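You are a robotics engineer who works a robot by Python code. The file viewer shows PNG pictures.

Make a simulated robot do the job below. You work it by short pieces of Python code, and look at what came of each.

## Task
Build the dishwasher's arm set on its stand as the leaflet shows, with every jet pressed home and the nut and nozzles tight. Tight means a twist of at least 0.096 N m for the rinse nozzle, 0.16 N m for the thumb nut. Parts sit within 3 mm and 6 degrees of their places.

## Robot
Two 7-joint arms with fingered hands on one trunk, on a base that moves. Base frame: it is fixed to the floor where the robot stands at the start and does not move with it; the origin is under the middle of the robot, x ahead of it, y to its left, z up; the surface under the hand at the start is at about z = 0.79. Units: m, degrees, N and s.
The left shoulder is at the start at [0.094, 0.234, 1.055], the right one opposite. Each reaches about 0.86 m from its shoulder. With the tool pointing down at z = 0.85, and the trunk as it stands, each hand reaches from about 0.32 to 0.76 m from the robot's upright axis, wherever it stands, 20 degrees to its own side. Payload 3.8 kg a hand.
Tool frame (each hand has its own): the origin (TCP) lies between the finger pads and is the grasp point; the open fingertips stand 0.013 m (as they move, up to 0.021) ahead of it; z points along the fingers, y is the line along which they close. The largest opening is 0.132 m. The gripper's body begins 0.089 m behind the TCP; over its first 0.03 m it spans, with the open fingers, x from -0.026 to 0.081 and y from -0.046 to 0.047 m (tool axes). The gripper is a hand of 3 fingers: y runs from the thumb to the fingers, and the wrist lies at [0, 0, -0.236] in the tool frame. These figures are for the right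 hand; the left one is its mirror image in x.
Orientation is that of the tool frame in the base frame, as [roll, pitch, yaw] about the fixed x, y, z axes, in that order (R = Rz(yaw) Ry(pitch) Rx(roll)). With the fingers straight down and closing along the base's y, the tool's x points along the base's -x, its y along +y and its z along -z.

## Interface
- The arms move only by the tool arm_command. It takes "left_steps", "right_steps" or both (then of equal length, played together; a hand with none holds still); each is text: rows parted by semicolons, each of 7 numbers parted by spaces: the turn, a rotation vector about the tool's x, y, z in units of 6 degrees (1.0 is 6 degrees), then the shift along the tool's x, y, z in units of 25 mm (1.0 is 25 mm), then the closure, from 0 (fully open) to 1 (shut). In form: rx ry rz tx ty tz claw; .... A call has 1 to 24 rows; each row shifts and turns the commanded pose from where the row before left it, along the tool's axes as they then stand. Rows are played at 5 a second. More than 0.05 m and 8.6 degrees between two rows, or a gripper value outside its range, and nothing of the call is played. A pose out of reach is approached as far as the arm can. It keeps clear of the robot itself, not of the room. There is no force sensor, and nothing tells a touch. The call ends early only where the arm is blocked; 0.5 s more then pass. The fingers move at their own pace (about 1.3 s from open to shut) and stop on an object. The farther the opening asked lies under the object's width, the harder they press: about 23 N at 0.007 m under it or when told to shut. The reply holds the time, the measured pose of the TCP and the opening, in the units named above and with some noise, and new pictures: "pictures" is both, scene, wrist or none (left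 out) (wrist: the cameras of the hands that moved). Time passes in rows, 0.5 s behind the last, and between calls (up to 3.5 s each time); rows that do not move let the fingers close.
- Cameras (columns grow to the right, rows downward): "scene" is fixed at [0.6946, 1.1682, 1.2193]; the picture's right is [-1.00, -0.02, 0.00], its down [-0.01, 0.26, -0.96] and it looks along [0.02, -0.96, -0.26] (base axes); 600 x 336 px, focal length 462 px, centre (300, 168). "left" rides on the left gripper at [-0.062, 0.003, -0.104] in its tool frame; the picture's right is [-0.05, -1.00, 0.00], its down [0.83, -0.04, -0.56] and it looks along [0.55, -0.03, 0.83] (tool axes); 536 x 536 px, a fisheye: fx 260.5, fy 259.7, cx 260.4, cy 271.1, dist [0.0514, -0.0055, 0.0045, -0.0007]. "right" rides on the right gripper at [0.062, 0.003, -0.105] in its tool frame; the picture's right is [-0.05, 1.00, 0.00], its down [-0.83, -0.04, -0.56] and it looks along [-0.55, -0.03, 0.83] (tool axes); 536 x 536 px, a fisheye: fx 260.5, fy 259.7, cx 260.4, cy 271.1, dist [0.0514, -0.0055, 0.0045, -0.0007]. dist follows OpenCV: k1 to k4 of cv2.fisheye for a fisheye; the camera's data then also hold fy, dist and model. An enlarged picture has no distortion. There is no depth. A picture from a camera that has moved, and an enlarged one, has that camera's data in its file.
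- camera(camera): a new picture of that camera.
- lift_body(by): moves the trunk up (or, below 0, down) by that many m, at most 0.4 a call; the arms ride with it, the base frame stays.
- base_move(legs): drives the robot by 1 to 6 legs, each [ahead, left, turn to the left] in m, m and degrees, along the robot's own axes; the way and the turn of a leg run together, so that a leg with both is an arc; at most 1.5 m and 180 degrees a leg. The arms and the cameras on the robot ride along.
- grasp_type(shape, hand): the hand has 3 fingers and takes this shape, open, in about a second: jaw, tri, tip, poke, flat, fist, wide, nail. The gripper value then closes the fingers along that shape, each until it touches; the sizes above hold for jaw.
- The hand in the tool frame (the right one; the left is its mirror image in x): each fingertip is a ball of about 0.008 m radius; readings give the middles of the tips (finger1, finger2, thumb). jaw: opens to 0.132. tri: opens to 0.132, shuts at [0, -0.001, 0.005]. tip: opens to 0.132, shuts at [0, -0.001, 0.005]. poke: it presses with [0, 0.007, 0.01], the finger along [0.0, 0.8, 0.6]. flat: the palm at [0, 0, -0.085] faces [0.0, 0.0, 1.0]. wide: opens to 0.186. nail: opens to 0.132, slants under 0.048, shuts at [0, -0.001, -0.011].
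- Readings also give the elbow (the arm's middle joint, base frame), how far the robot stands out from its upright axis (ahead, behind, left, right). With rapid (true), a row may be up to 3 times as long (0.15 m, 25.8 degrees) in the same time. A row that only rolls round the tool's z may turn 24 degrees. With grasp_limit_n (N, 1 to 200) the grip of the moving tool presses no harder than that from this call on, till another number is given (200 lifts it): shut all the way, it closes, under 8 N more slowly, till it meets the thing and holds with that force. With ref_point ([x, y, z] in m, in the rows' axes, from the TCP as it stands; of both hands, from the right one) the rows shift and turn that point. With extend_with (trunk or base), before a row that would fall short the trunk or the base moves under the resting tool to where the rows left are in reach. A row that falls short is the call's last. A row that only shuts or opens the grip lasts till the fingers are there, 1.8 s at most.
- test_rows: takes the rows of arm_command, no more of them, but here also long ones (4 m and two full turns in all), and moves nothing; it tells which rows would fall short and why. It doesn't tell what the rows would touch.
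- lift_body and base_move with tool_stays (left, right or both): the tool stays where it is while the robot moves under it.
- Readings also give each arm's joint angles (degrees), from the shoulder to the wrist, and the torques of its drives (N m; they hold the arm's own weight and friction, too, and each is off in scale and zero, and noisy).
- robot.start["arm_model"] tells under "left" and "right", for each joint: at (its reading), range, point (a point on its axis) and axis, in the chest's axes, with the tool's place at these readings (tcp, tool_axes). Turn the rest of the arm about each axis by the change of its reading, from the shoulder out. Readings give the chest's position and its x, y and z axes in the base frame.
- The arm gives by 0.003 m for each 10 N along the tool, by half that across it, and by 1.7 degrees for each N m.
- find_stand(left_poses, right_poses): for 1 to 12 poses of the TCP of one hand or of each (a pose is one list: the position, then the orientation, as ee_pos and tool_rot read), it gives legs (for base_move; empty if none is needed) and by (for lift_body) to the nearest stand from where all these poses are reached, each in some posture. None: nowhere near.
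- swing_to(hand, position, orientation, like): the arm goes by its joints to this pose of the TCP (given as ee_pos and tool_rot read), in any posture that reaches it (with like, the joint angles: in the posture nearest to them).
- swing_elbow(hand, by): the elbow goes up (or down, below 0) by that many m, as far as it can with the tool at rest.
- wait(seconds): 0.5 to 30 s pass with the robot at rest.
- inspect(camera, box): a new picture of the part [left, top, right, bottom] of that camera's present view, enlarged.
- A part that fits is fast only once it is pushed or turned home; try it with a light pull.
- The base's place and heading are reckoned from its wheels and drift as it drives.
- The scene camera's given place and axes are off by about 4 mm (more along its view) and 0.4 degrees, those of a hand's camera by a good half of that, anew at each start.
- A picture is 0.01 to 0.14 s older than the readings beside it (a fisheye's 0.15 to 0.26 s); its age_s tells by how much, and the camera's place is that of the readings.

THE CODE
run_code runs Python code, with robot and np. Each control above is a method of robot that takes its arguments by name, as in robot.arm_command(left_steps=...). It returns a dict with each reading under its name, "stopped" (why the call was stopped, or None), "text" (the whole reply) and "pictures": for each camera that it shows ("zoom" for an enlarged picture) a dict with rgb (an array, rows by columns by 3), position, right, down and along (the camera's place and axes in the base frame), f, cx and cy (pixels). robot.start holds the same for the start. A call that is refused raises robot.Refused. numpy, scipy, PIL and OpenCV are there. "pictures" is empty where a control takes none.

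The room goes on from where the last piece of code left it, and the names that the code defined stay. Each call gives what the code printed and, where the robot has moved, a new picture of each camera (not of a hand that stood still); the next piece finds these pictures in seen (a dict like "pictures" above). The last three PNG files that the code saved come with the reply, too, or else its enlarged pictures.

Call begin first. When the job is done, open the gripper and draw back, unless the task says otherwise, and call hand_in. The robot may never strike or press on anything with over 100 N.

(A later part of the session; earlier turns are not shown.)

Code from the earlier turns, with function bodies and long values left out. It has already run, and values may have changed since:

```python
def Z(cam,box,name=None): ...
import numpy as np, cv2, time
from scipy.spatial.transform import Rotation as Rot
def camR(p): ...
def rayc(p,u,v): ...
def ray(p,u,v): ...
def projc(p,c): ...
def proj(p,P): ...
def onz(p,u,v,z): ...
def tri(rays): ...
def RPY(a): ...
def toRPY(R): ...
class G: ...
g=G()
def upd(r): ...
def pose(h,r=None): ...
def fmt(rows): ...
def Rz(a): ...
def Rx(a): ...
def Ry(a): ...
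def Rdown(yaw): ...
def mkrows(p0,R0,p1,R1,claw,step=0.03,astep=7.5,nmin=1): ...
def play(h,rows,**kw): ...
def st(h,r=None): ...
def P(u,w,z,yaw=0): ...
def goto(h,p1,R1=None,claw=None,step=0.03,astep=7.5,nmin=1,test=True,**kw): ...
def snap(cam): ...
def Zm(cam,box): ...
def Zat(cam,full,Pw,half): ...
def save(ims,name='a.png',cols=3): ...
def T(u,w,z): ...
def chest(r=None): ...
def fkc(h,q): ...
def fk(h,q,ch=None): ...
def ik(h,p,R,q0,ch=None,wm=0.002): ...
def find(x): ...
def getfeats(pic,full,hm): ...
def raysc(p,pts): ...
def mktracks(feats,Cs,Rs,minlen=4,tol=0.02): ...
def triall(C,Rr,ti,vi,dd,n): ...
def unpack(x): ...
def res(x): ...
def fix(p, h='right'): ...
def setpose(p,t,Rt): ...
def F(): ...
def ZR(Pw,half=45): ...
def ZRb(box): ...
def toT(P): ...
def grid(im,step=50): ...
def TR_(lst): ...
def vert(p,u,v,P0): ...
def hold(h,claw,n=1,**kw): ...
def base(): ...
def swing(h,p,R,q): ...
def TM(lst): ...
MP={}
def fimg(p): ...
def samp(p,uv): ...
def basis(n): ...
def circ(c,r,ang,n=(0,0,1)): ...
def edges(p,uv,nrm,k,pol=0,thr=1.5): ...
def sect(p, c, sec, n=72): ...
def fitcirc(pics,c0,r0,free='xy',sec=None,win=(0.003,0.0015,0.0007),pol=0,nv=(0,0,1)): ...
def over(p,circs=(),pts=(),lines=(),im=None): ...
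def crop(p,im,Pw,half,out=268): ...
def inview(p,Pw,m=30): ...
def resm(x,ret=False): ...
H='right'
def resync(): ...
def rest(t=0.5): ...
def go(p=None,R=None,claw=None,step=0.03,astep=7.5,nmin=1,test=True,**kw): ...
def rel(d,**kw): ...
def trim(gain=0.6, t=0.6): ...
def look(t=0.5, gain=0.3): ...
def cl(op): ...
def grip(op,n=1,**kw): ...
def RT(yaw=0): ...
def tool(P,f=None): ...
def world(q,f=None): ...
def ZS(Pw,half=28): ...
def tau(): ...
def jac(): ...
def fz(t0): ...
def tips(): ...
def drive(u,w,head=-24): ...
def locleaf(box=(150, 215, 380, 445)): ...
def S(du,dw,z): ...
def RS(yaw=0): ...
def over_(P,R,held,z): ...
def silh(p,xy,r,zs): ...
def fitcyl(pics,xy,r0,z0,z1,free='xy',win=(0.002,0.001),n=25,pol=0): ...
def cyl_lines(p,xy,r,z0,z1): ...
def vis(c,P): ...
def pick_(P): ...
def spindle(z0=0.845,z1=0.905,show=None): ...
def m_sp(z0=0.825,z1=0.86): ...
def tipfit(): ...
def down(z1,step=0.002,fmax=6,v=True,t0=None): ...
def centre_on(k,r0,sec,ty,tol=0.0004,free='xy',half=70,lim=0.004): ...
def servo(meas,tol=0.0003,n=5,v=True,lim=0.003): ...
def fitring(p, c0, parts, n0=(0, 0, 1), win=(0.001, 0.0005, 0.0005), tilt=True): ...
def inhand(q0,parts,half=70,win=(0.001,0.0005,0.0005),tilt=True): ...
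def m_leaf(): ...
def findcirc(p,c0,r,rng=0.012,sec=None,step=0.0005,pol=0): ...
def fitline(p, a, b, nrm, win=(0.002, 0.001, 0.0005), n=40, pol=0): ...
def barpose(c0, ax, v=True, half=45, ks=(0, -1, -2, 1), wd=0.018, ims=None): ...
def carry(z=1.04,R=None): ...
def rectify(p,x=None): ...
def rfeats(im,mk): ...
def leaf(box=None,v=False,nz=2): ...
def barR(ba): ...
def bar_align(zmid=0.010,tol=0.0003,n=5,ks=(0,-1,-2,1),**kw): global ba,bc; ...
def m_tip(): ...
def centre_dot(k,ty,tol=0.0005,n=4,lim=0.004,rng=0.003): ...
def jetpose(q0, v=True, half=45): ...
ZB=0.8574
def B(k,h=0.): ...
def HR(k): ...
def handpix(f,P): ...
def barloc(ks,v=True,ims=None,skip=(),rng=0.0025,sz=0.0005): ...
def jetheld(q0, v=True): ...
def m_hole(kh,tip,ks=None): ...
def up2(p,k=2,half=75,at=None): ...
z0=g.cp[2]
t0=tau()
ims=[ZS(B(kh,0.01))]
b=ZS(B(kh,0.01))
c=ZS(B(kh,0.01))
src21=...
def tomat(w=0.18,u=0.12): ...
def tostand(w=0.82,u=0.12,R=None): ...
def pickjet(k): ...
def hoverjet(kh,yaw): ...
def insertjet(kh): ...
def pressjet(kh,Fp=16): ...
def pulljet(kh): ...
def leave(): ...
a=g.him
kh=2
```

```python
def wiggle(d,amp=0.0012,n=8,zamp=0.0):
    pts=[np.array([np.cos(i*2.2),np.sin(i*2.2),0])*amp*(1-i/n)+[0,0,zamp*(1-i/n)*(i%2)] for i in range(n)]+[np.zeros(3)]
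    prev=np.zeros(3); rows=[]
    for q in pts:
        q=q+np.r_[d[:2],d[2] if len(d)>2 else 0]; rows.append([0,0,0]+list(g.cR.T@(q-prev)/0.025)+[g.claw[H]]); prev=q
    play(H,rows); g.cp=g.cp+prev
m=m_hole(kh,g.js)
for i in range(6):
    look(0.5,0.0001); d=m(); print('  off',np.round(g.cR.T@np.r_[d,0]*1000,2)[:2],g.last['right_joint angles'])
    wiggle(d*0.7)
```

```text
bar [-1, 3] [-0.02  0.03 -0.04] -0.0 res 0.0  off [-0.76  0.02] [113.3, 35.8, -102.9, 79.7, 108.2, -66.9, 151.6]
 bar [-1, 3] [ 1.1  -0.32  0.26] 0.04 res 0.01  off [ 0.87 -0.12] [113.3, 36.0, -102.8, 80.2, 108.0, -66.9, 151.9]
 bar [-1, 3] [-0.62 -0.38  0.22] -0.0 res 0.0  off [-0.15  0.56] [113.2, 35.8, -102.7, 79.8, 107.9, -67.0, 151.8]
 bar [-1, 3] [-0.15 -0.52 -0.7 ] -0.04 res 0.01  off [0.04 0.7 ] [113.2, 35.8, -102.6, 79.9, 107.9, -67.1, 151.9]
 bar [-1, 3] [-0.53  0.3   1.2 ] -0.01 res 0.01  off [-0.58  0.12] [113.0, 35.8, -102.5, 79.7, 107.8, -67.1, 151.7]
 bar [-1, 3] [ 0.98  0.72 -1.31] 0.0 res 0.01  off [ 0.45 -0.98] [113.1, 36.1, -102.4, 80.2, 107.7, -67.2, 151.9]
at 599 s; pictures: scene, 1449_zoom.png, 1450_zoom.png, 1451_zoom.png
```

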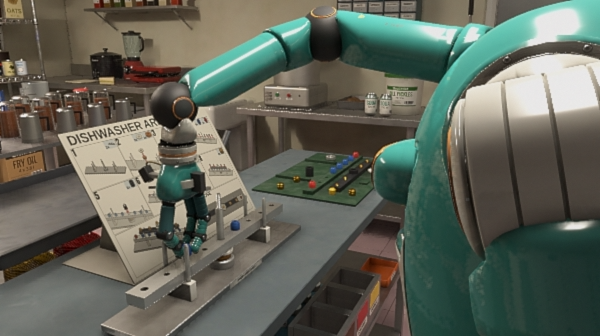

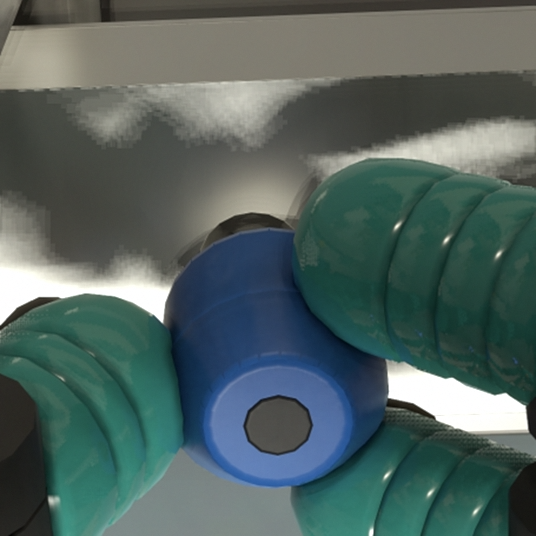

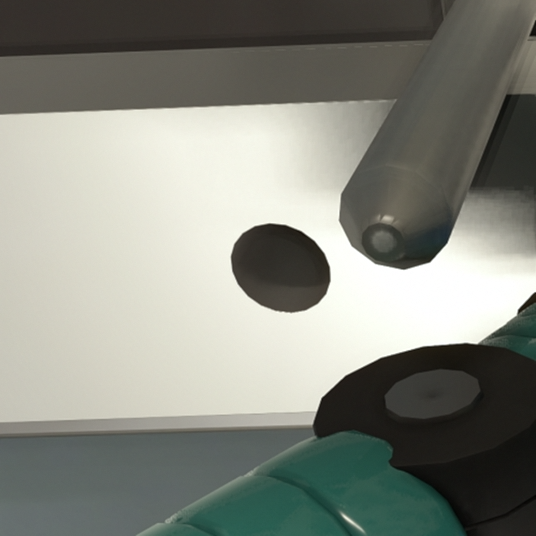

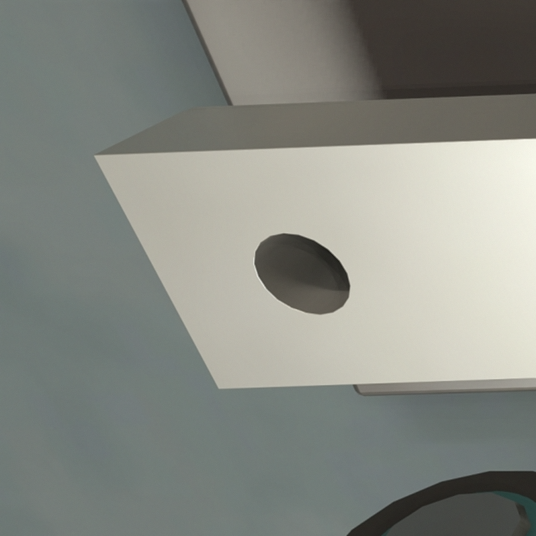

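```python
src22=r'''
def insertjet(kh):
    zs=ZB+0.01705+g.jt[2]; t0=tau(); g.zs=zs
    ok=down(zs+0.0005,step=0.0012,fmax=3.0,t0=t0)
    for i in range(3):
        if ok or g.cp[2]<zs+0.003: return
        rest(); F_=fz(t0); print('blocked',round(F_,1))
        if F_>2:
            wiggle(np.zeros(2),amp=0.0015,n=10); print('after wiggle',round(fz(t0),1))
            if fz(t0)>3: rel([0,0,0.005]); raise RuntimeError('stem did not enter')
        ok=down(zs+0.0005,step=0.0012,fmax=3.5,t0=t0)
def jetpics(ims,name='a.png'): save([up2(s,2,100) for s in ims],name,cols=4)
'''
exec(src22); open('/workdir/lib22.py','w').write(src22)
z=ZR(B(4),45); c=findcirc(z,B(4),0.0061,0.002,pol=1); c,r,q=fitcirc(z,c,0.0061,'xyr',win=(0.001,0.0005)); print('end hole',r,q,(c-B(4))*1000)
servo(m,tol=0.0004,n=4)
insertjet(kh); look(); a=ZR(B(kh,0.01),60)
pressjet(kh,8); s0,s1=pulljet(kh); look(); b=ZR(B(kh,0.01),60)
save([a,b],'b.png'); jetpics([s0,s1,g.ps,cv2.absdiff(s0['rgb'],s1['rgb'])*2] if False else [s0,s1,g.ps])
```

```text
end hole 0.006190631763491748 (0.027, 1.0, 72) [-0.9399 -0.5676  0.    ]
 bar [-1, 1, 3] [-0.21 -1.1   0.17] 0.02 res 0.06  off [0.42 0.79] bar [-1, 1, 3] [ 0.01 -0.44  0.06] -0.0 res 0.05  off [0.45 0.79] bar [-1, 3] [0.08 0.67 0.07] -0.03 res 0.0  off [-0.01 -0.15]
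0.8826:0.8 0.8814:0.3 0.8802:0.2 0.8790:0.7 0.8778:0.7 0.8766:1.2 0.8754:0.2 0.8742:1.1 0.8730:-0.9 0.8723:-0.6 
press [3.5, 5.2, 6.1, 8.8] 7.8
pull [0.3, -2.0, -3.3, -3.0] -2.7
at 621 s; pictures: scene, right, b.png, a.png
```

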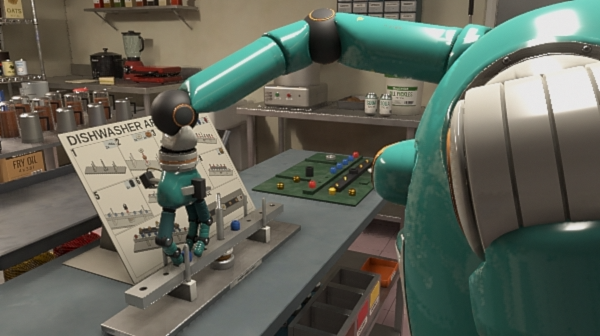

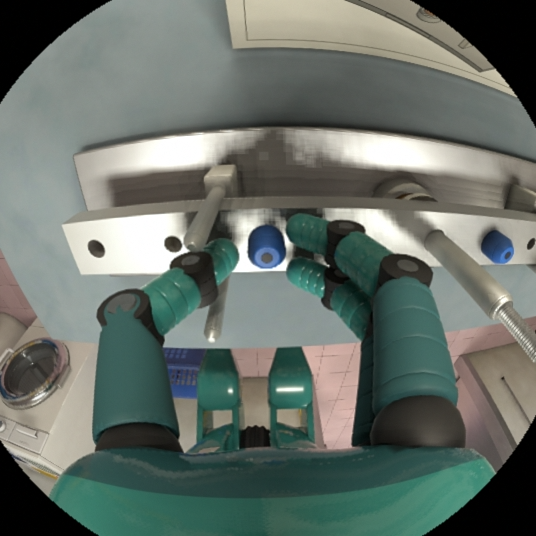

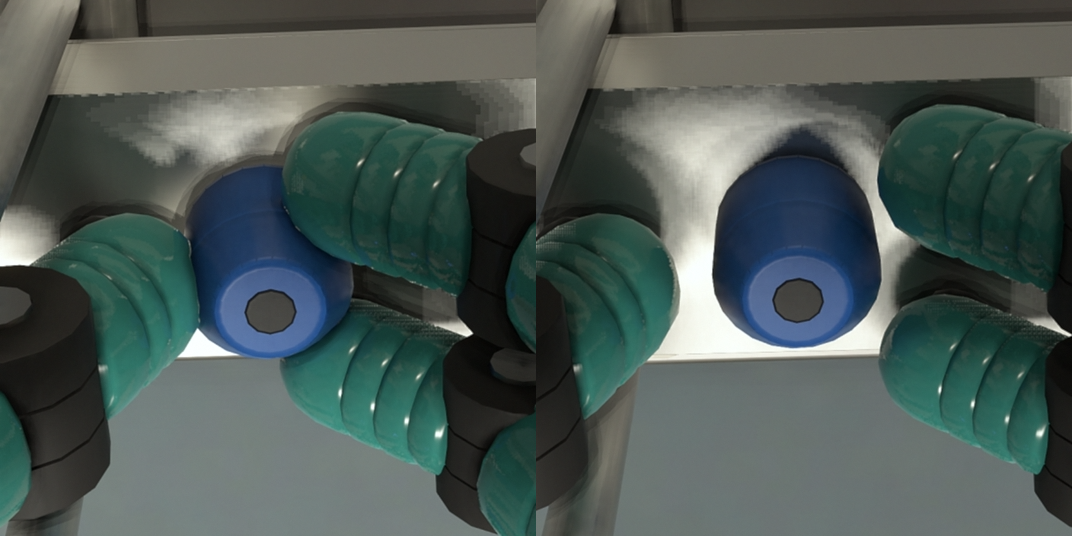

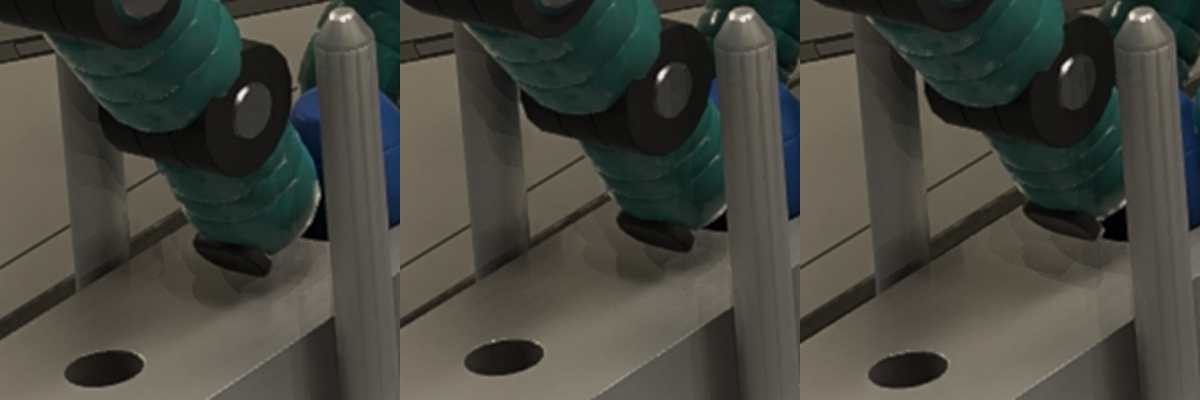

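```python
def HR(k): return 0.00515 if abs(k)<4 else 0.00618
pressjet(kh,15); grip(0.022); g.jets.add(2); leave()
def dojet(k,kh,yaw,Fp=15,w=0.82,press=True):
    tomat(toT(MP[k])[1]+0.14); pickjet(k)
    tostand(w,R=RT(0)); hoverjet(kh,yaw); a=ZS(B(kh,0.01)); insertjet(kh)
    if not press: save([g.him,a,ZS(B(kh,0.01))]); return
    pressjet(kh,Fp); s0,s1=pulljet(kh); g.jets.add(kh)
    save([a,s0,s1,cv2.absdiff(s0['rgb'],s1['rgb'])*2],cols=2)
dojet('j5',1,-90)
```

```text
press [3.0, 6.1, 9.2, 11.3, 12.9, 14.5, 15.7] 14.7
found [6.3 5.7 0. ] 2.75 (0.019, 1.0, 72)
  off [0.79 0.88]  off [ 0.54 -0.11]  off [-0.09 -0.93]
  off [-0.03 -0.84]  off [0.47 0.12]
opening 0.0112
jet top [-0.54  3.32 -2.98] tilt [ 0.4 -1.3] (0.028, 1.0, 72) (0.038, 1.0, 14)
leaflet [11.1   4.92 -0.01] 1.02 inliers 1064 of 1159
 bar [1, 2, 3] [ 0.76 -0.28  0.38] -0.42 res 0.04
jet top [-0.44  3.41 -2.98] tilt [ 0.1 -1.1] (0.023, 1.0, 72) (0.02, 1.0, 14)
 bar [1, 2, 3] [ 0.6  -0.95 -0.64] -0.04 res 0.02  off [-0.96  1.19] bar [1, 2, 3] [-0.42  0.04  0.59] 0.03 res 0.02  off [-0.34 -0.21]
 bar [2, 3] [ 0.83  0.6  -0.5 ] 0.01 res 0.02  off [0.69 0.39] bar [2, 3] [-0.6   0.28  0.06] 0.01 res 0.01  off [ 0.3  -0.51] bar [2, 3] [-0.08 -0.87  0.88] -0.03 res 0.02  off [-0.67  0.05] bar [2, 3] [-0.3   0.75 -0.7 ] 0.03 res 0.02  off [ 0.29 -0.5 ]
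0.8827:0.1 0.8815:0.1 0.8803:0.1 0.8791:0.4 0.8779:0.4 0.8767:0.3 0.8755:0.1 0.8743:0.3 0.8731:0.7 0.8720:0.2 
press [1.6, 3.9, 5.8, 8.7, 8.5, 11.2, 12.7, 14.2, 13.2, 15.7] 14.5
pull [-0.7, -4.6, -4.3, -4.9] -4.1
at 712 s; pictures: scene, right, left, a.png
```

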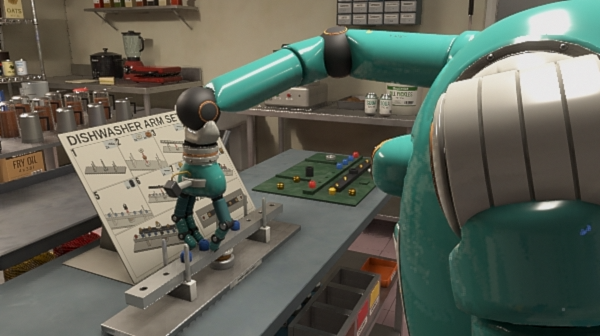

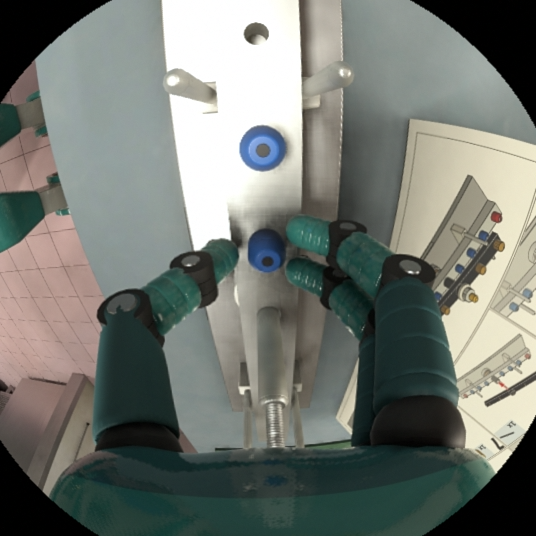

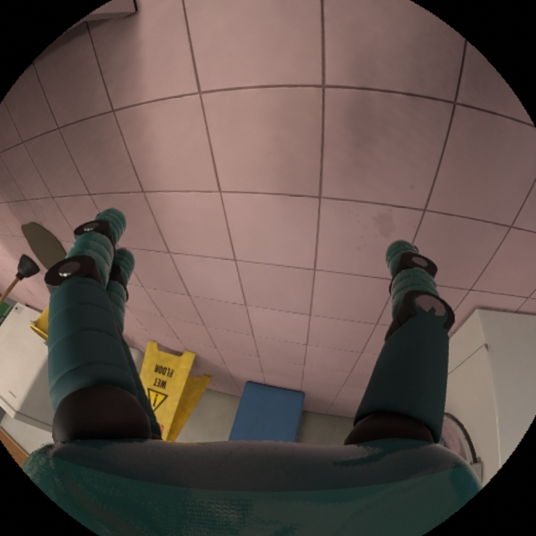

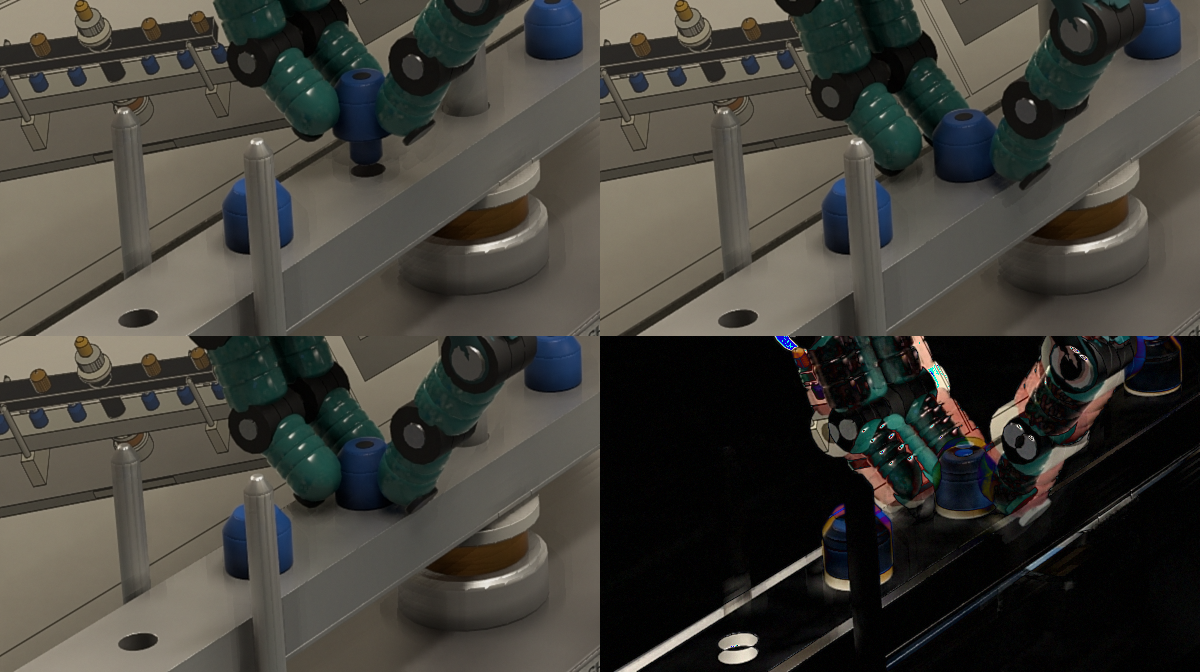

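```python
src23=r'''
def RT(yaw=0): return Rdown(-24.3+g.x[3]-0.3+yaw)
def tomat(w=0.18,u=0.12):
    carry(R=g.cR if abs(toRPY(g.cR@RT(0).T)[2])<100 else RT(-90)); o=toT(g.moff); drive(u+o[0],w+o[1],-24.3+g.x[3])
def tostand(w=0.82,u=0.12,R=None):
    carry(R=R); o=toT(g.x[:3]); drive(u+o[0],w+o[1],-24.3+g.x[3]); look(0); leaf(); return leaf(v=True)
'''
exec(src23); open('/workdir/lib23.py','w').write(src23)
leave(); dojet('j4',-2,0,w=0.78)
```

```text
found [ 4.6 -6.3  0. ] 2.73 (0.019, 1.0, 72)
  off [ 0.88 -0.57]  off [ 0.8  -0.52]  off [-0.62 -0.97]
  off [-0.39 -0.25]
opening 0.0089
jet top [-0.72  3.18 -1.68] tilt [ 0.4 -1.4] (0.024, 1.0, 72) (0.013, 1.0, 14)
leaflet [16.12  1.55 -0.03] 1.06 inliers 1127 of 1236
 bar [-4, -3, -2, -1, 1] [ 0.39 -0.38  0.39] 0.07 res 0.07
jet top [-0.89  3.25 -1.68] tilt [-0.2 -1. ] (0.024, 1.0, 72) (0.017, 1.0, 14)
 bar [-4, -3, -2, -1, 1] [-0.3   0.48  0.14] -0.06 res 0.06  off [0.59 0.08]
 bar [-4, -3, 1] [0.79 0.48 0.29] 0.02 res 0.03  off [0.07 0.79] bar [-4, -3, 1] [-0.57  0.21 -0.04] -0.02 res 0.02  off [0.96 0.28] bar [-4, -3, 1] [ 0.41 -0.66  0.03] -0.04 res 0.01  off [-0.44 -0.32] bar [-4, -3, 1] [ 0.16 -0.23  0.03] 0.02 res 0.01  off [-0.41 -0.24]
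0.8833:0.4 0.8821:0.4 0.8809:0.5 0.8797:0.3 0.8785:0.4 0.8773:1.3 0.8761:0.9 0.8749:0.9 0.8737:0.9 0.8733:0.8 
press [4.7, 6.4, 8.0, 11.9, 13.9, 13.6, 15.1] 14.9
pull [-0.5, -1.8, -3.6, -2.0] -1.5
at 789 s; pictures: scene, right, left, a.png
```

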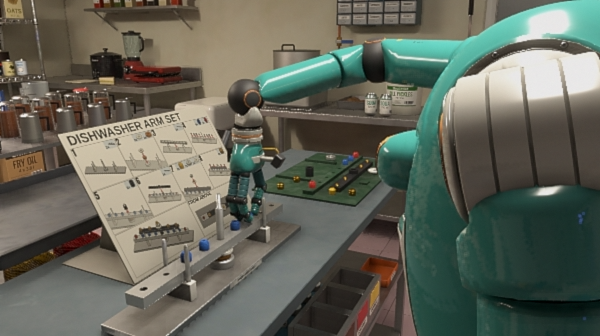

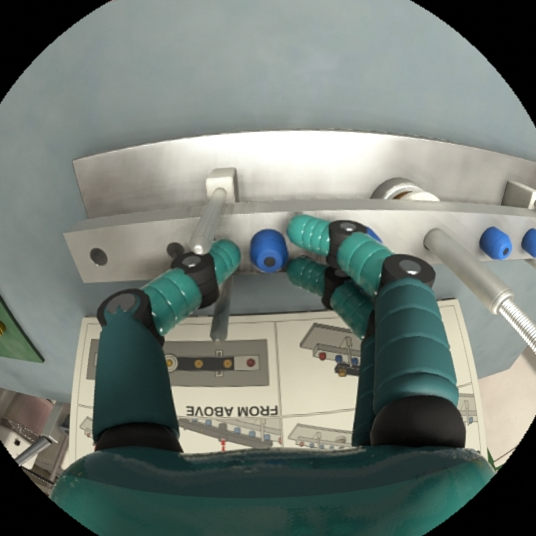

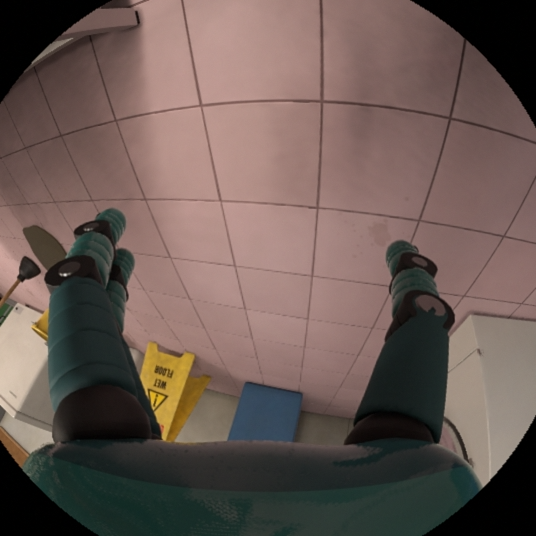

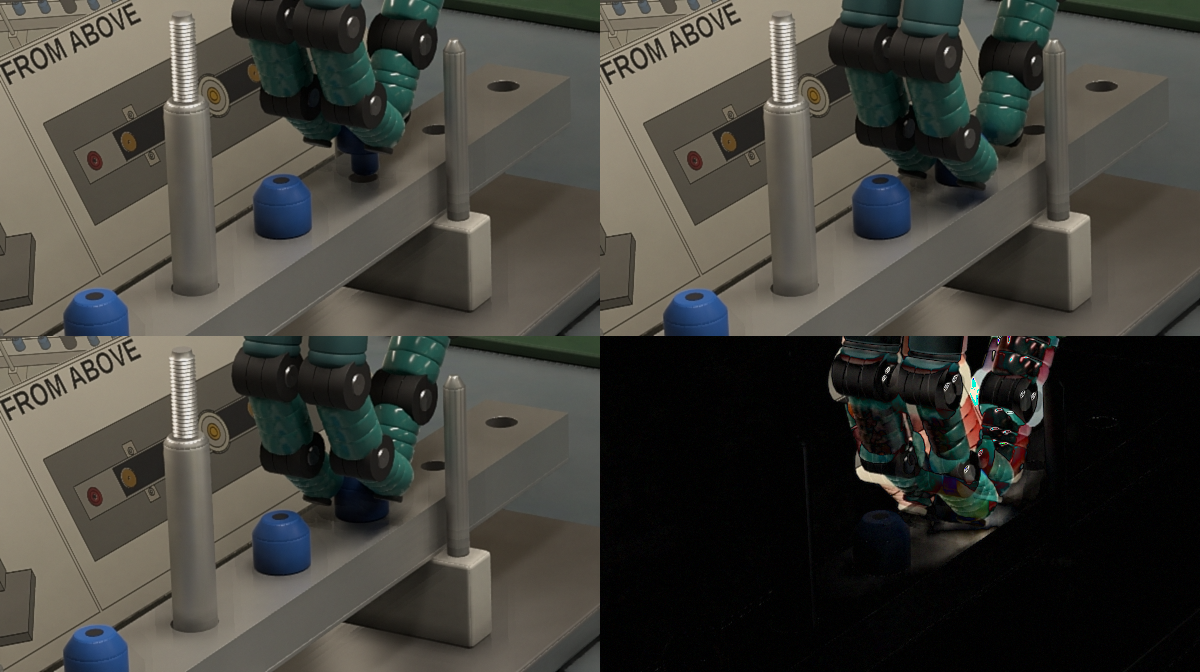

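```python
src24=r'''
def pulljet(kh,n=3):
    go([g.cp[0],g.cp[1],ZB+0.0148]); rest(); t0=tau(); s0=ZS(B(kh,0.01))
    grip(0.0,grasp_limit_n=12); rest(); out=[round(fz(t0),1)]
    for i in range(n): rel([0,0,0.001]); out.append(round(fz(t0),1))
    rest(); s1=ZS(B(kh,0.01)); print('pull',out,round(fz(t0),1),g.last['right_opening'])
    rel([0,0,-0.001*n]); grip(0.022,grasp_limit_n=200); rest(); return s0,s1
'''
exec(src24); open('/workdir/lib24.py','w').write(src24)
look(); barloc(range(-4,3),skip=(kh,)); print(g.cp[2]); kh=-2
s0,s1=pulljet(kh); save([s0,s1,cv2.absdiff(s0['rgb'],s1['rgb'])*2])
```

```text
bar [-4, -3, -2, 1] [0.72 0.92 0.39] 0.28 res 0.050.8732116280382342
pull [0.1, -0.2, -3.1, -3.6] -3.3 0.0073
at 796 s; pictures: scene, a.png
```

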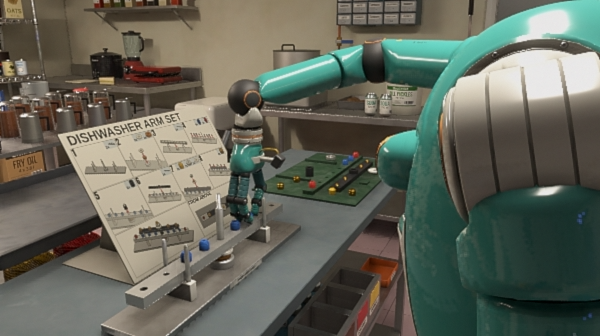

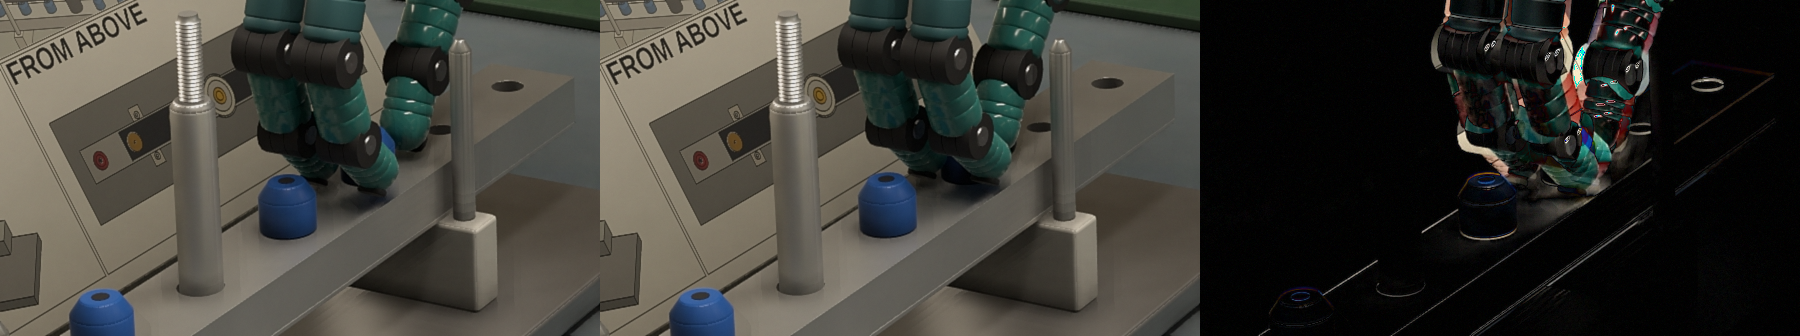

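```python
leave(); dojet('j3',3,0,Fp=13,w=0.85)
```

```text
found [ 6.7 -2.7  0. ] 2.74 (0.023, 1.0, 72)
  off [0.25 0.02]
  off [ 0.67 -0.02]  off [ 0.87 -0.07]  off [ 0.12 -0.36]
opening 0.0122
jet top [-1.57  7.08 -3.58] tilt [ 0.1 -6.5] (0.071, 1.0, 72) (0.026, 1.0, 14)
leaflet [13.56 -1.8  -0.03] 1.35 inliers 1127 of 1265
 bar [1, 2, 3, 4] [-0.75 -1.41 -0.07] 0.05 res 0.07
jet top [-1.87  7.48 -3.58] tilt [ 0.7 -6.7] (0.098, 1.0, 72) (0.043, 0.93, 14)
Traceback (most recent call last):
  File "code72", line 1, in <module>
    leave(); dojet('j3',3,0,Fp=13,w=0.85)
             ~~~~~^^^^^^^^^^^^^^^^^^^^^^^
  File "code69", line 5, in dojet
    tostand(w,R=RT(0)); hoverjet(kh,yaw); a=ZS(B(kh,0.01)); insertjet(kh)
                        ~~~~~~~~^^^^^^^^
RuntimeError: jet askew
at 846 s; pictures: scene, right, left, 1984_zoom.png, 1985_zoom.png, 1986_zoom.png
```

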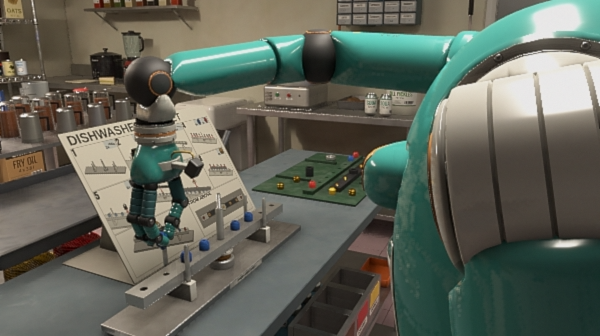

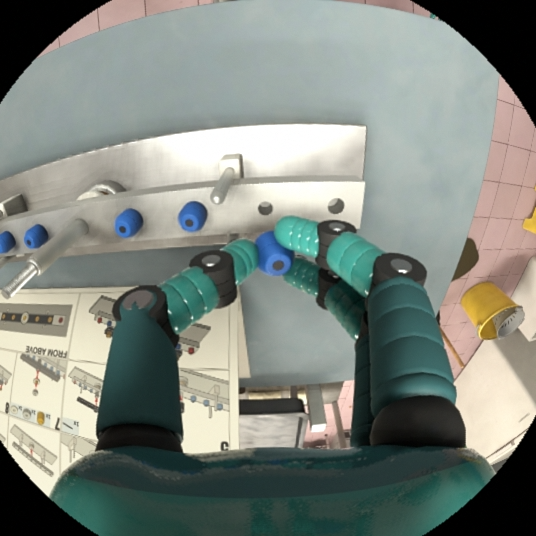

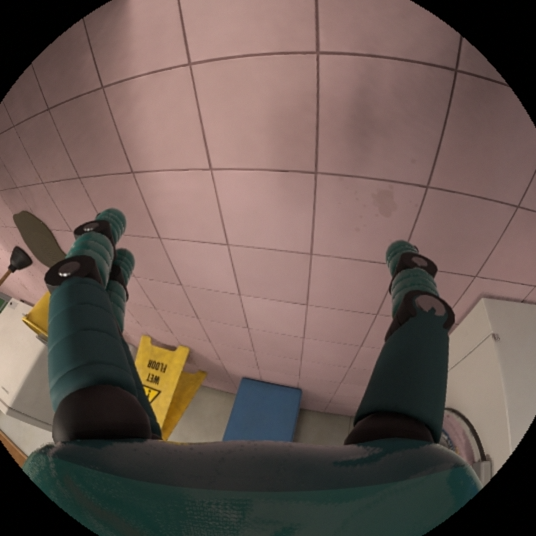

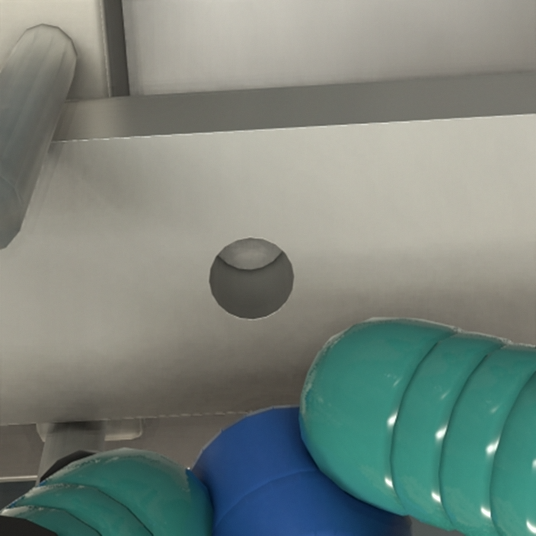

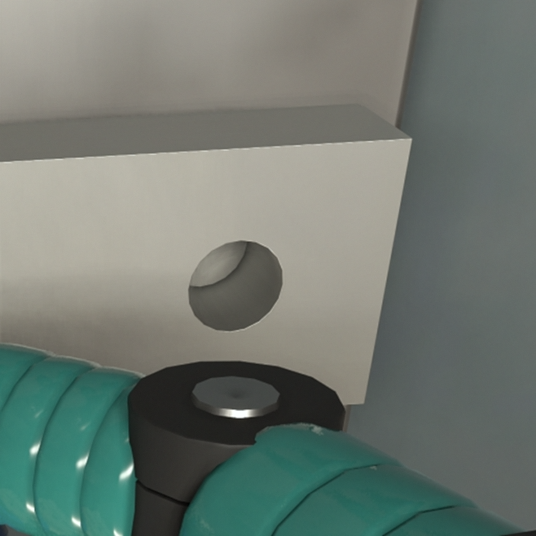

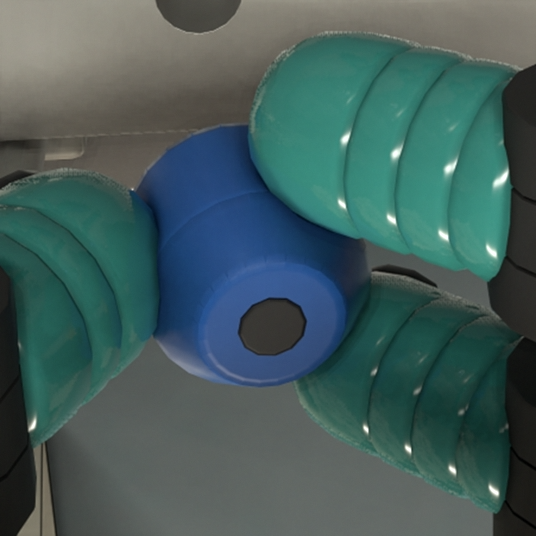

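```python
src25=r'''
def jetheld(q0,v=True,ax0=(0,0,1.)):
    ax0=np.array(ax0)
    z=ZR(world(q0+ax0*0.008),45); c=findcirc(z,world(q0),0.00276,0.005,pol=1); c,r,q=fitcirc(z,c,0.00276,'xy',win=(0.001,0.0005))
    c2,r2,q2=fitcirc(z,c+g.full['tR']@ax0*0.01705,0.00952,'xy',[(180,245)],win=(0.0015,0.0007,0.0005))
    a,b=tool(c),tool(c2); ax=(b-a)/np.linalg.norm(b-a); g.him=over(z,[(c,r),(c2,r2)])
    if v: print('jet top',np.round(a*1000,2),'tilt',np.round(np.degrees(ax[:2]),1),q,q2)
    return a,a+ax*0.026,ax
def plumb(ax):
    v=np.cross(g.cR@ax,[0,0,-1.]); return Rot.from_rotvec(v).as_matrix()@g.cR
def square(kh,yaw):
    grip(0.022); go(over_(B(kh),RS(yaw),np.array([0,0.003,0]),ZB+0.018),RS(yaw),astep=2); g.zs=ZB+0.0142
    def m():
        barloc(range(kh-3,kh+4),rng=0.003); return (B(kh)-world([0,0.003,0]))[:2]
    g.jets.add(kh); servo(m,tol=0.0006,n=3)
'''
exec(src25); open('/workdir/lib25.py','w').write(src25)
kh=3
R=plumb(g.ja); go(over_(B(kh),R,g.js,0.922),R,astep=2); look(); g.jt,g.js,g.ja=jetheld(g.jt,ax0=g.ja)
R=plumb(g.ja); go(over_(B(kh),R,g.js,0.912),R,step=0.005); servo(m_hole(kh,g.js),tol=0.0006,n=2)
go([g.cp[0],g.cp[1],ZB+(g.cR@-g.js)[2]+0.003],step=0.005); servo(m_hole(kh,g.js),tol=0.0004,n=4); g.jt,g.js,g.ja=jetheld(g.jt,ax0=g.ja)
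save([g.him,ZS(B(kh,0.01))])
```

```text
jet top [-1.94  7.5  -3.57] tilt [ 1.4 -7.8] (0.023, 1.0, 72) (0.024, 0.93, 14)
 bar [1, 2, 3, 4] [ 0.11 -0.1   0.44] -0.04 res 0.04  off [-0.2   0.09]
 bar [1, 2] [0.45 0.01 0.38] -0.02 res 0.01  off [-0.72  0.52] bar [1, 2] [-0.57  0.14  0.17] -0.03 res 0.01  off [0.3  0.24]
jet top [-1.96  7.5  -3.57] tilt [ 3.3 -7.2] (0.019, 1.0, 72) (0.082, 0.93, 14)
at 852 s; pictures: scene, right, a.png
```

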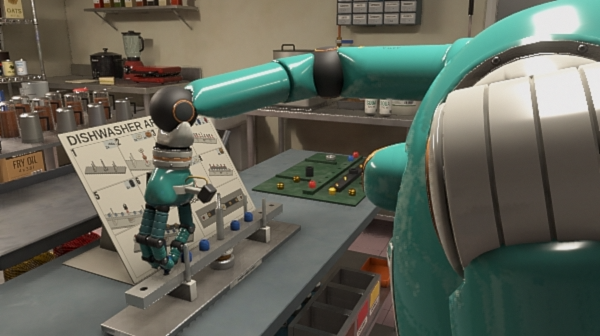

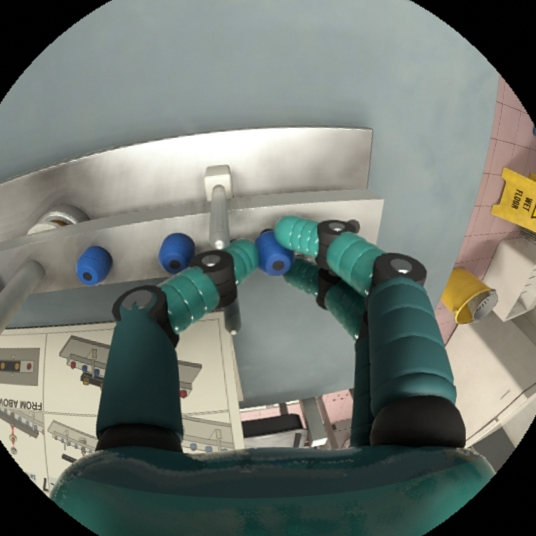

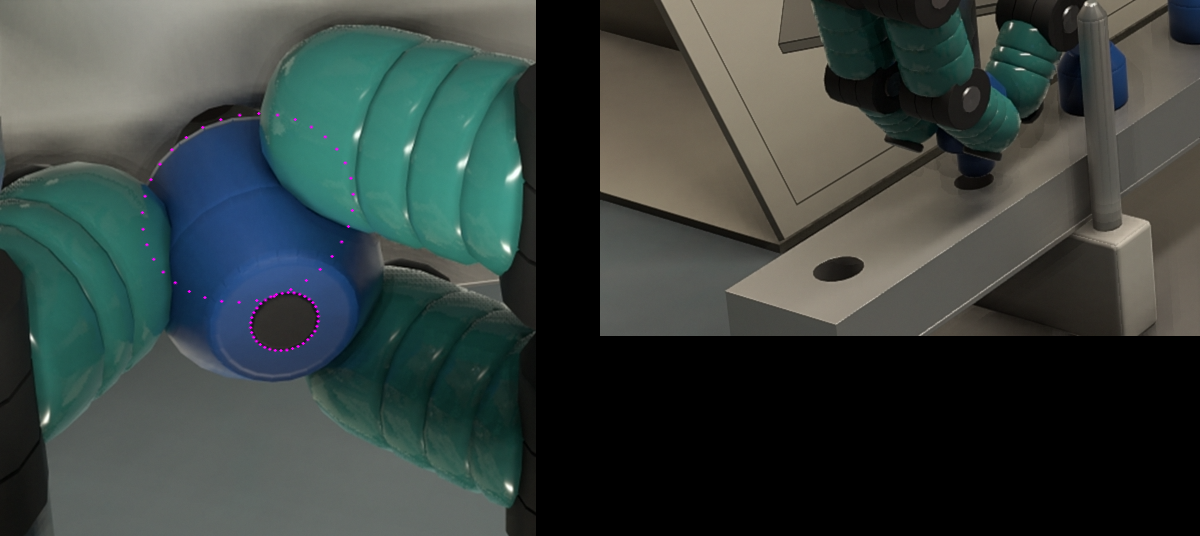

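```python
rel([0.0006,0,0]); rest(); a=ZS(B(kh,0.01))
g.jt=np.array([-0.0019,0.0075,-0.0026]); insertjet(kh); b=ZS(B(kh,0.01))
square(kh,0); pressjet(kh,13); s0,s1=pulljet(kh)
save([a,b,s1,cv2.absdiff(s0['rgb'],s1['rgb'])*2],cols=2)
```

```text
0.8802:1.3 0.8790:1.0 0.8778:0.9 0.8766:0.6 0.8754:1.1 0.8742:1.0 0.8730:1.2 0.8723:1.3 
 bar [1, 2, 3] [-0.41 -0.42 -0.69] -0.12 res 0.15  off [ 0.21 -0.46]
press [1.7, 5.0, 8.0, 9.9, 11.6, 13.4] 12.5
pull [0.7, -1.5, -3.0, -3.3] -2.4 0.0098
at 875 s; pictures: scene, right, a.png
```

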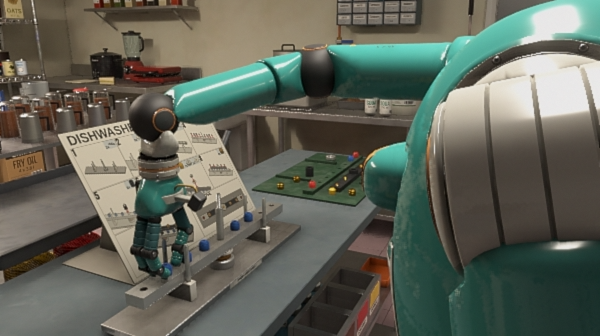

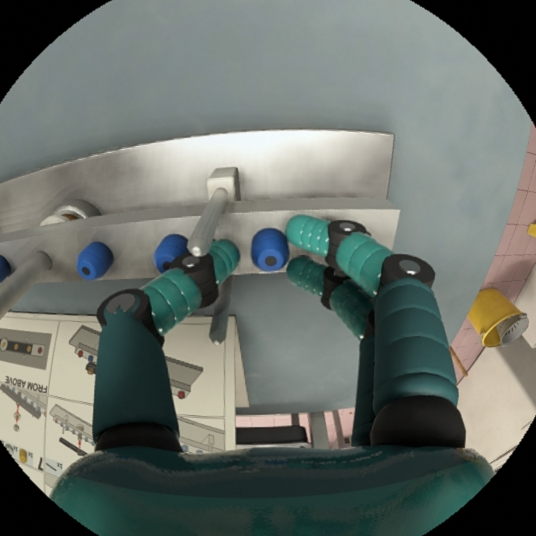

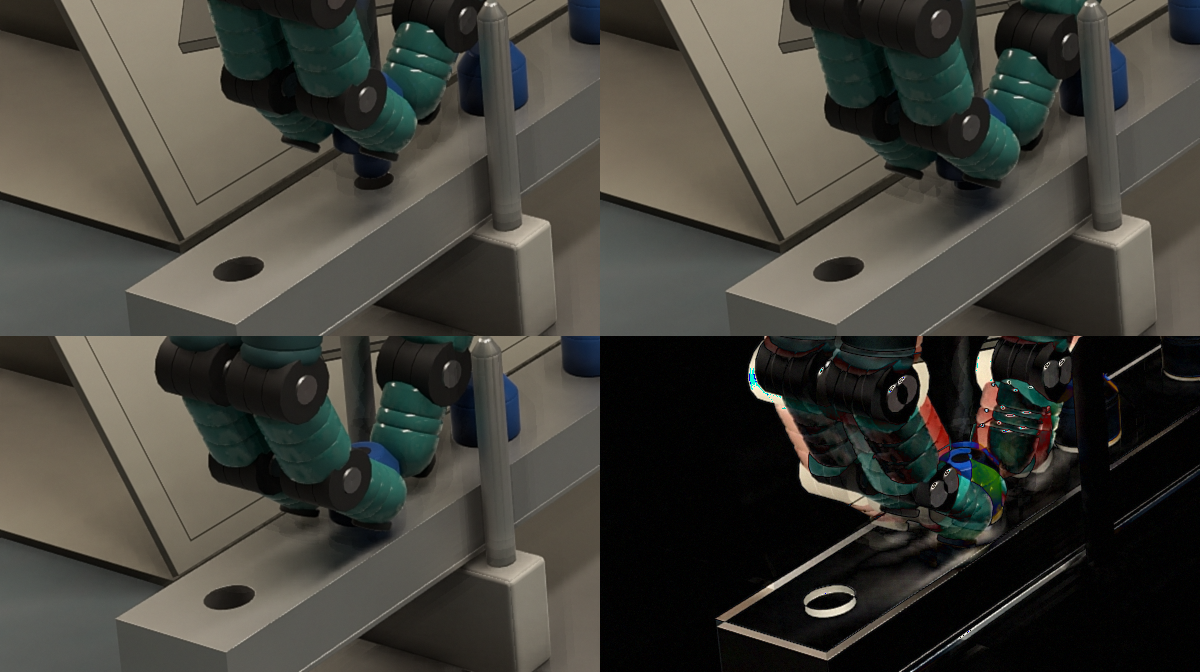

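```python
src26=r'''
def pickjet(k):
    R=RT(-90); P_=MP[k]+g.moff; ty=np.array([0,0.003,0])
    go(over_(P_,R,ty,0.96),R,claw=cl(0.028),grasp_limit_n=200); go([g.cp[0],g.cp[1],0.868]); trim(); look()
    z=ZR(P_,60); c=findcirc(z,P_,0.00276,0.016,pol=1); c,r,q=fitcirc(z,c,0.00276,'xyr',win=(0.001,0.0005)); print('found',np.round(toT(c-P_)*1000,1),round(r*1000,2),q)
    if q[1]<0.9 or abs(r-0.00276)>0.0002: save([over(z,[(c,r)])]); raise RuntimeError('jet not found')
    g.moff=c-MP[k]
    go(over_(c,R,ty,0.842),step=0.006); centre_dot(k,0.003,n=3)
    down(0.829,step=0.005,fmax=3,v=False); centre_dot(k,0.003,tol=0.0006,n=3); down(0.8268,step=0.0012,fmax=2.2,v=False)
    for i in range(3):
        look(); z1=tool(MP[k])[2]; c,q=jetpose(tool(g.c)); zj=0.35*z1+0.65*tool(c)[2]; print('top at',np.round([z1*1000,tool(c)[2]*1000],1),end=' ')
        if abs(zj+0.0026)<0.0004 or i==2: break
        rel([0,0,-0.7*(zj+0.0026)])
    grip(0.0,grasp_limit_n=12); rest(0.6)
    rel([0,0,0.016],step=0.004); rel([0,0,0.02],step=0.008); look(); print('opening',g.last['right_opening'])
    if not 0.007<g.last['right_opening']<0.014: raise RuntimeError('grip?')
    g.jt,g.js,g.ja=jetheld(np.array([-0.0005,0.0032,zj]))
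'''
exec(src26); open('/workdir/lib26.py','w').write(src26)
leave(); dojet('j2',-3,-179,Fp=13,w=0.76)
```

```text
found [-1.3 -4.2  0. ] 2.74 (0.022, 1.0, 72)
  off [-0.06  0.49]
  off [0.16 1.44]  off [-0.25  0.56]  off [-0.57 -0.09]
top at [-1.9 -2.6] opening 0.0094
jet top [ 0.07  2.25 -2.36] tilt [ 0.6 -1.6] (0.023, 1.0, 72) (0.024, 1.0, 14)
leaflet [3.41 0.33 0.01] 1.69 inliers 882 of 967
 bar [-4, -3, -2, -1] [1.17 0.87 0.72] 0.32 res 0.04
jet top [ 0.21  1.91 -2.36] tilt [ 0.5 -1. ] (0.021, 1.0, 72) (0.025, 1.0, 14)
 bar [-4, -3, -2, -1] [ 0.55  0.5  -0.04] 0.12 res 0.04  off [ 0.32 -0.79] bar [-4, -3, -2, -1] [-0.61 -0.09  0.05] 0.0 res 0.06  off [-0.58 -0.22]
 bar [-2, -1] [ 0.43 -0.33  0.69] -0.09 res 0.03  off [-0.4  -0.03] bar [-2, -1] [-0.    0.08 -0.08] -0.03 res 0.01  off [-0.42  0.01] bar [-2, -1] [0.34 0.14 0.34] 0.01 res 0.02  off [-0.08 -0.21]
0.8819:0.5 0.8807:0.8 0.8795:0.8 0.8783:0.8 0.8771:0.6 0.8759:0.6 0.8747:0.8 0.8735:1.1 0.8726:0.6 
press [4.5, 6.0, 9.7, 10.8, 12.9, 14.5] 13.4
pull [-0.2, -2.4, -3.3, -3.5] -2.7 0.0073
at 959 s; pictures: scene, right, left, a.png
```

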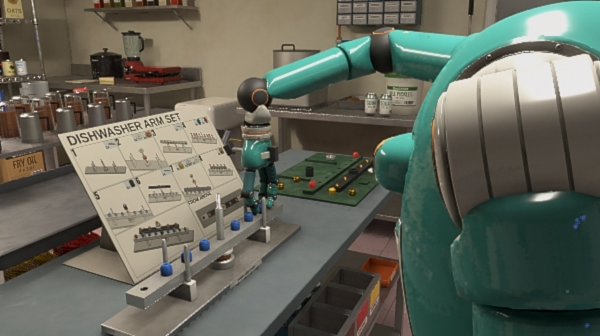

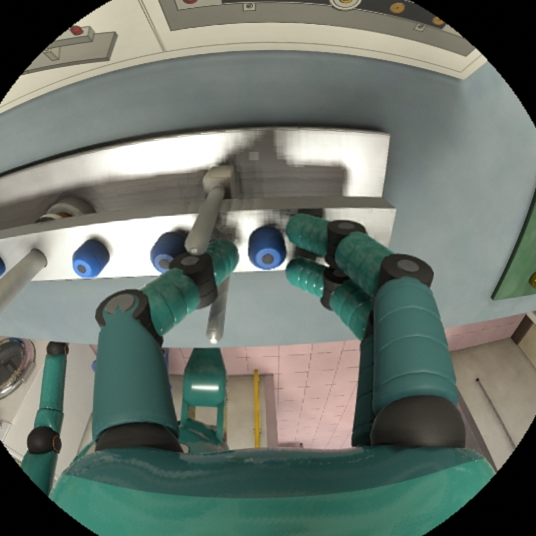

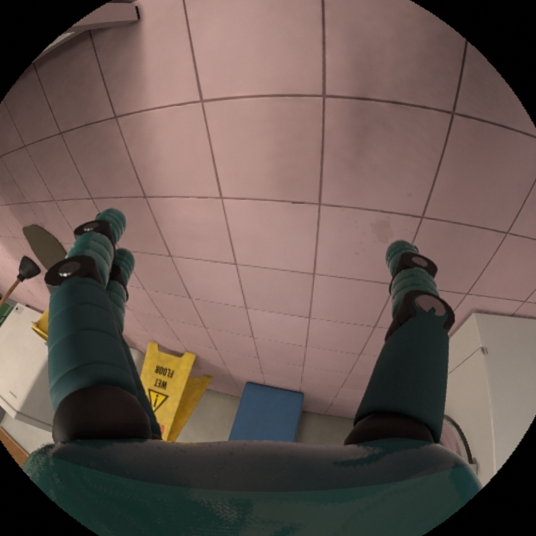

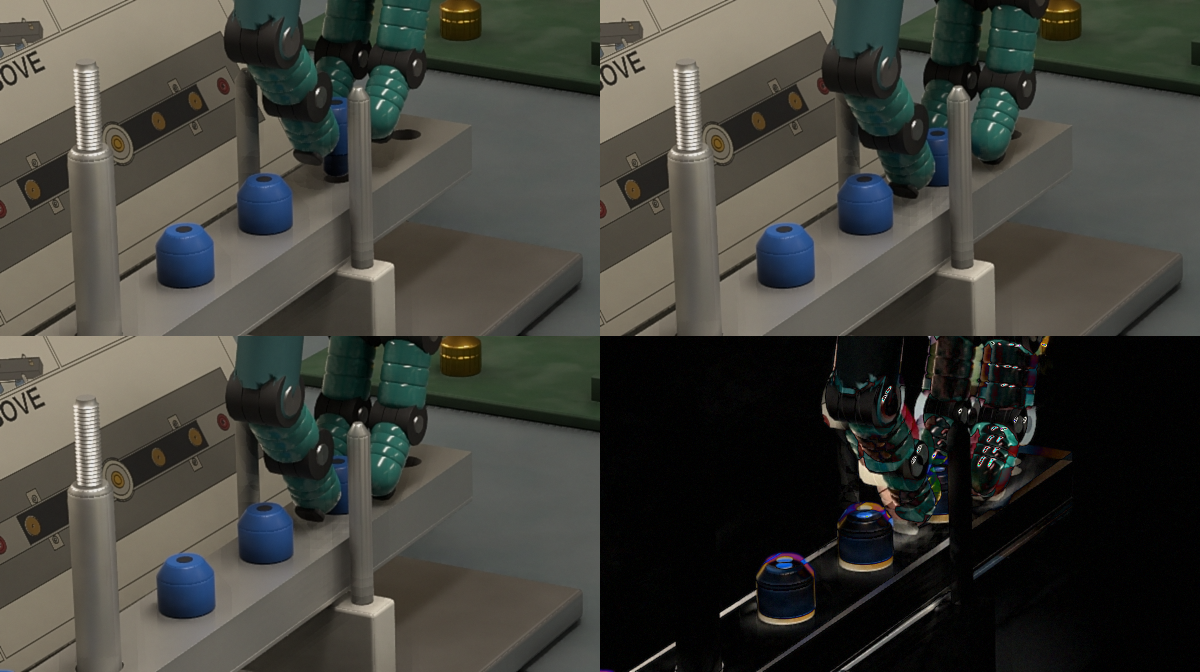

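```python
leave(); dojet('j8',-4,-90,w=0.72,press=False)
```

```text
found [-12.3   8.9   0. ] 2.74 (0.02, 1.0, 72)
  off [-1.57  0.28]  off [-0.03  0.62]  off [-0.53 -0.22]
  off [ 0.7  -0.24]  off [ 0.63 -0.27]  off [-0.24  0.18]
top at [-1.7 -1.9] top at [-2.1 -1.9] top at [-2.7 -2.8] opening 0.0105
jet top [-1.37  2.62 -2.75] tilt [-0.  -0.8] (0.023, 1.0, 72) (0.034, 1.0, 14)
leaflet [ 2.77  5.09 -0.  ] 1.85 inliers 837 of 912
 bar [-4, -3, -2] [-1.27 -0.96  0.63] -0.08 res 0.05
jet top [-1.46  2.52 -2.75] tilt [0.9 0.6] (0.024, 1.0, 72) (0.038, 1.0, 14)
 bar [-4, -3, -2] [ 0.3  -0.26 -0.47] -0.06 res 0.04  off [-0.18  0.4 ]
 bar [-3, -2] [ 0.72 -0.21  0.13] 0.01 res 0.01  off [-0.11  1.24] bar [-3, -2] [-0.35  0.39 -0.02] 0.02 res 0.01  off [ 0.37 -0.21] bar [-3, -2] [-0.12  0.15  0.94] 0.02 res 0.03  off [ 0.28 -0.13] bar [-3, -2] [-0.12  0.16 -0.49] -0.01 res 0.02  off [ 0.26 -0.11]
0.8822:0.9 0.8810:1.1 0.8798:0.7 0.8786:2.3 0.8774:0.9 0.8762:1.1 0.8750:1.1 0.8738:1.0 0.8726:1.2 0.8722:0.5
at 1020 s; pictures: scene, right, left, a.png
```

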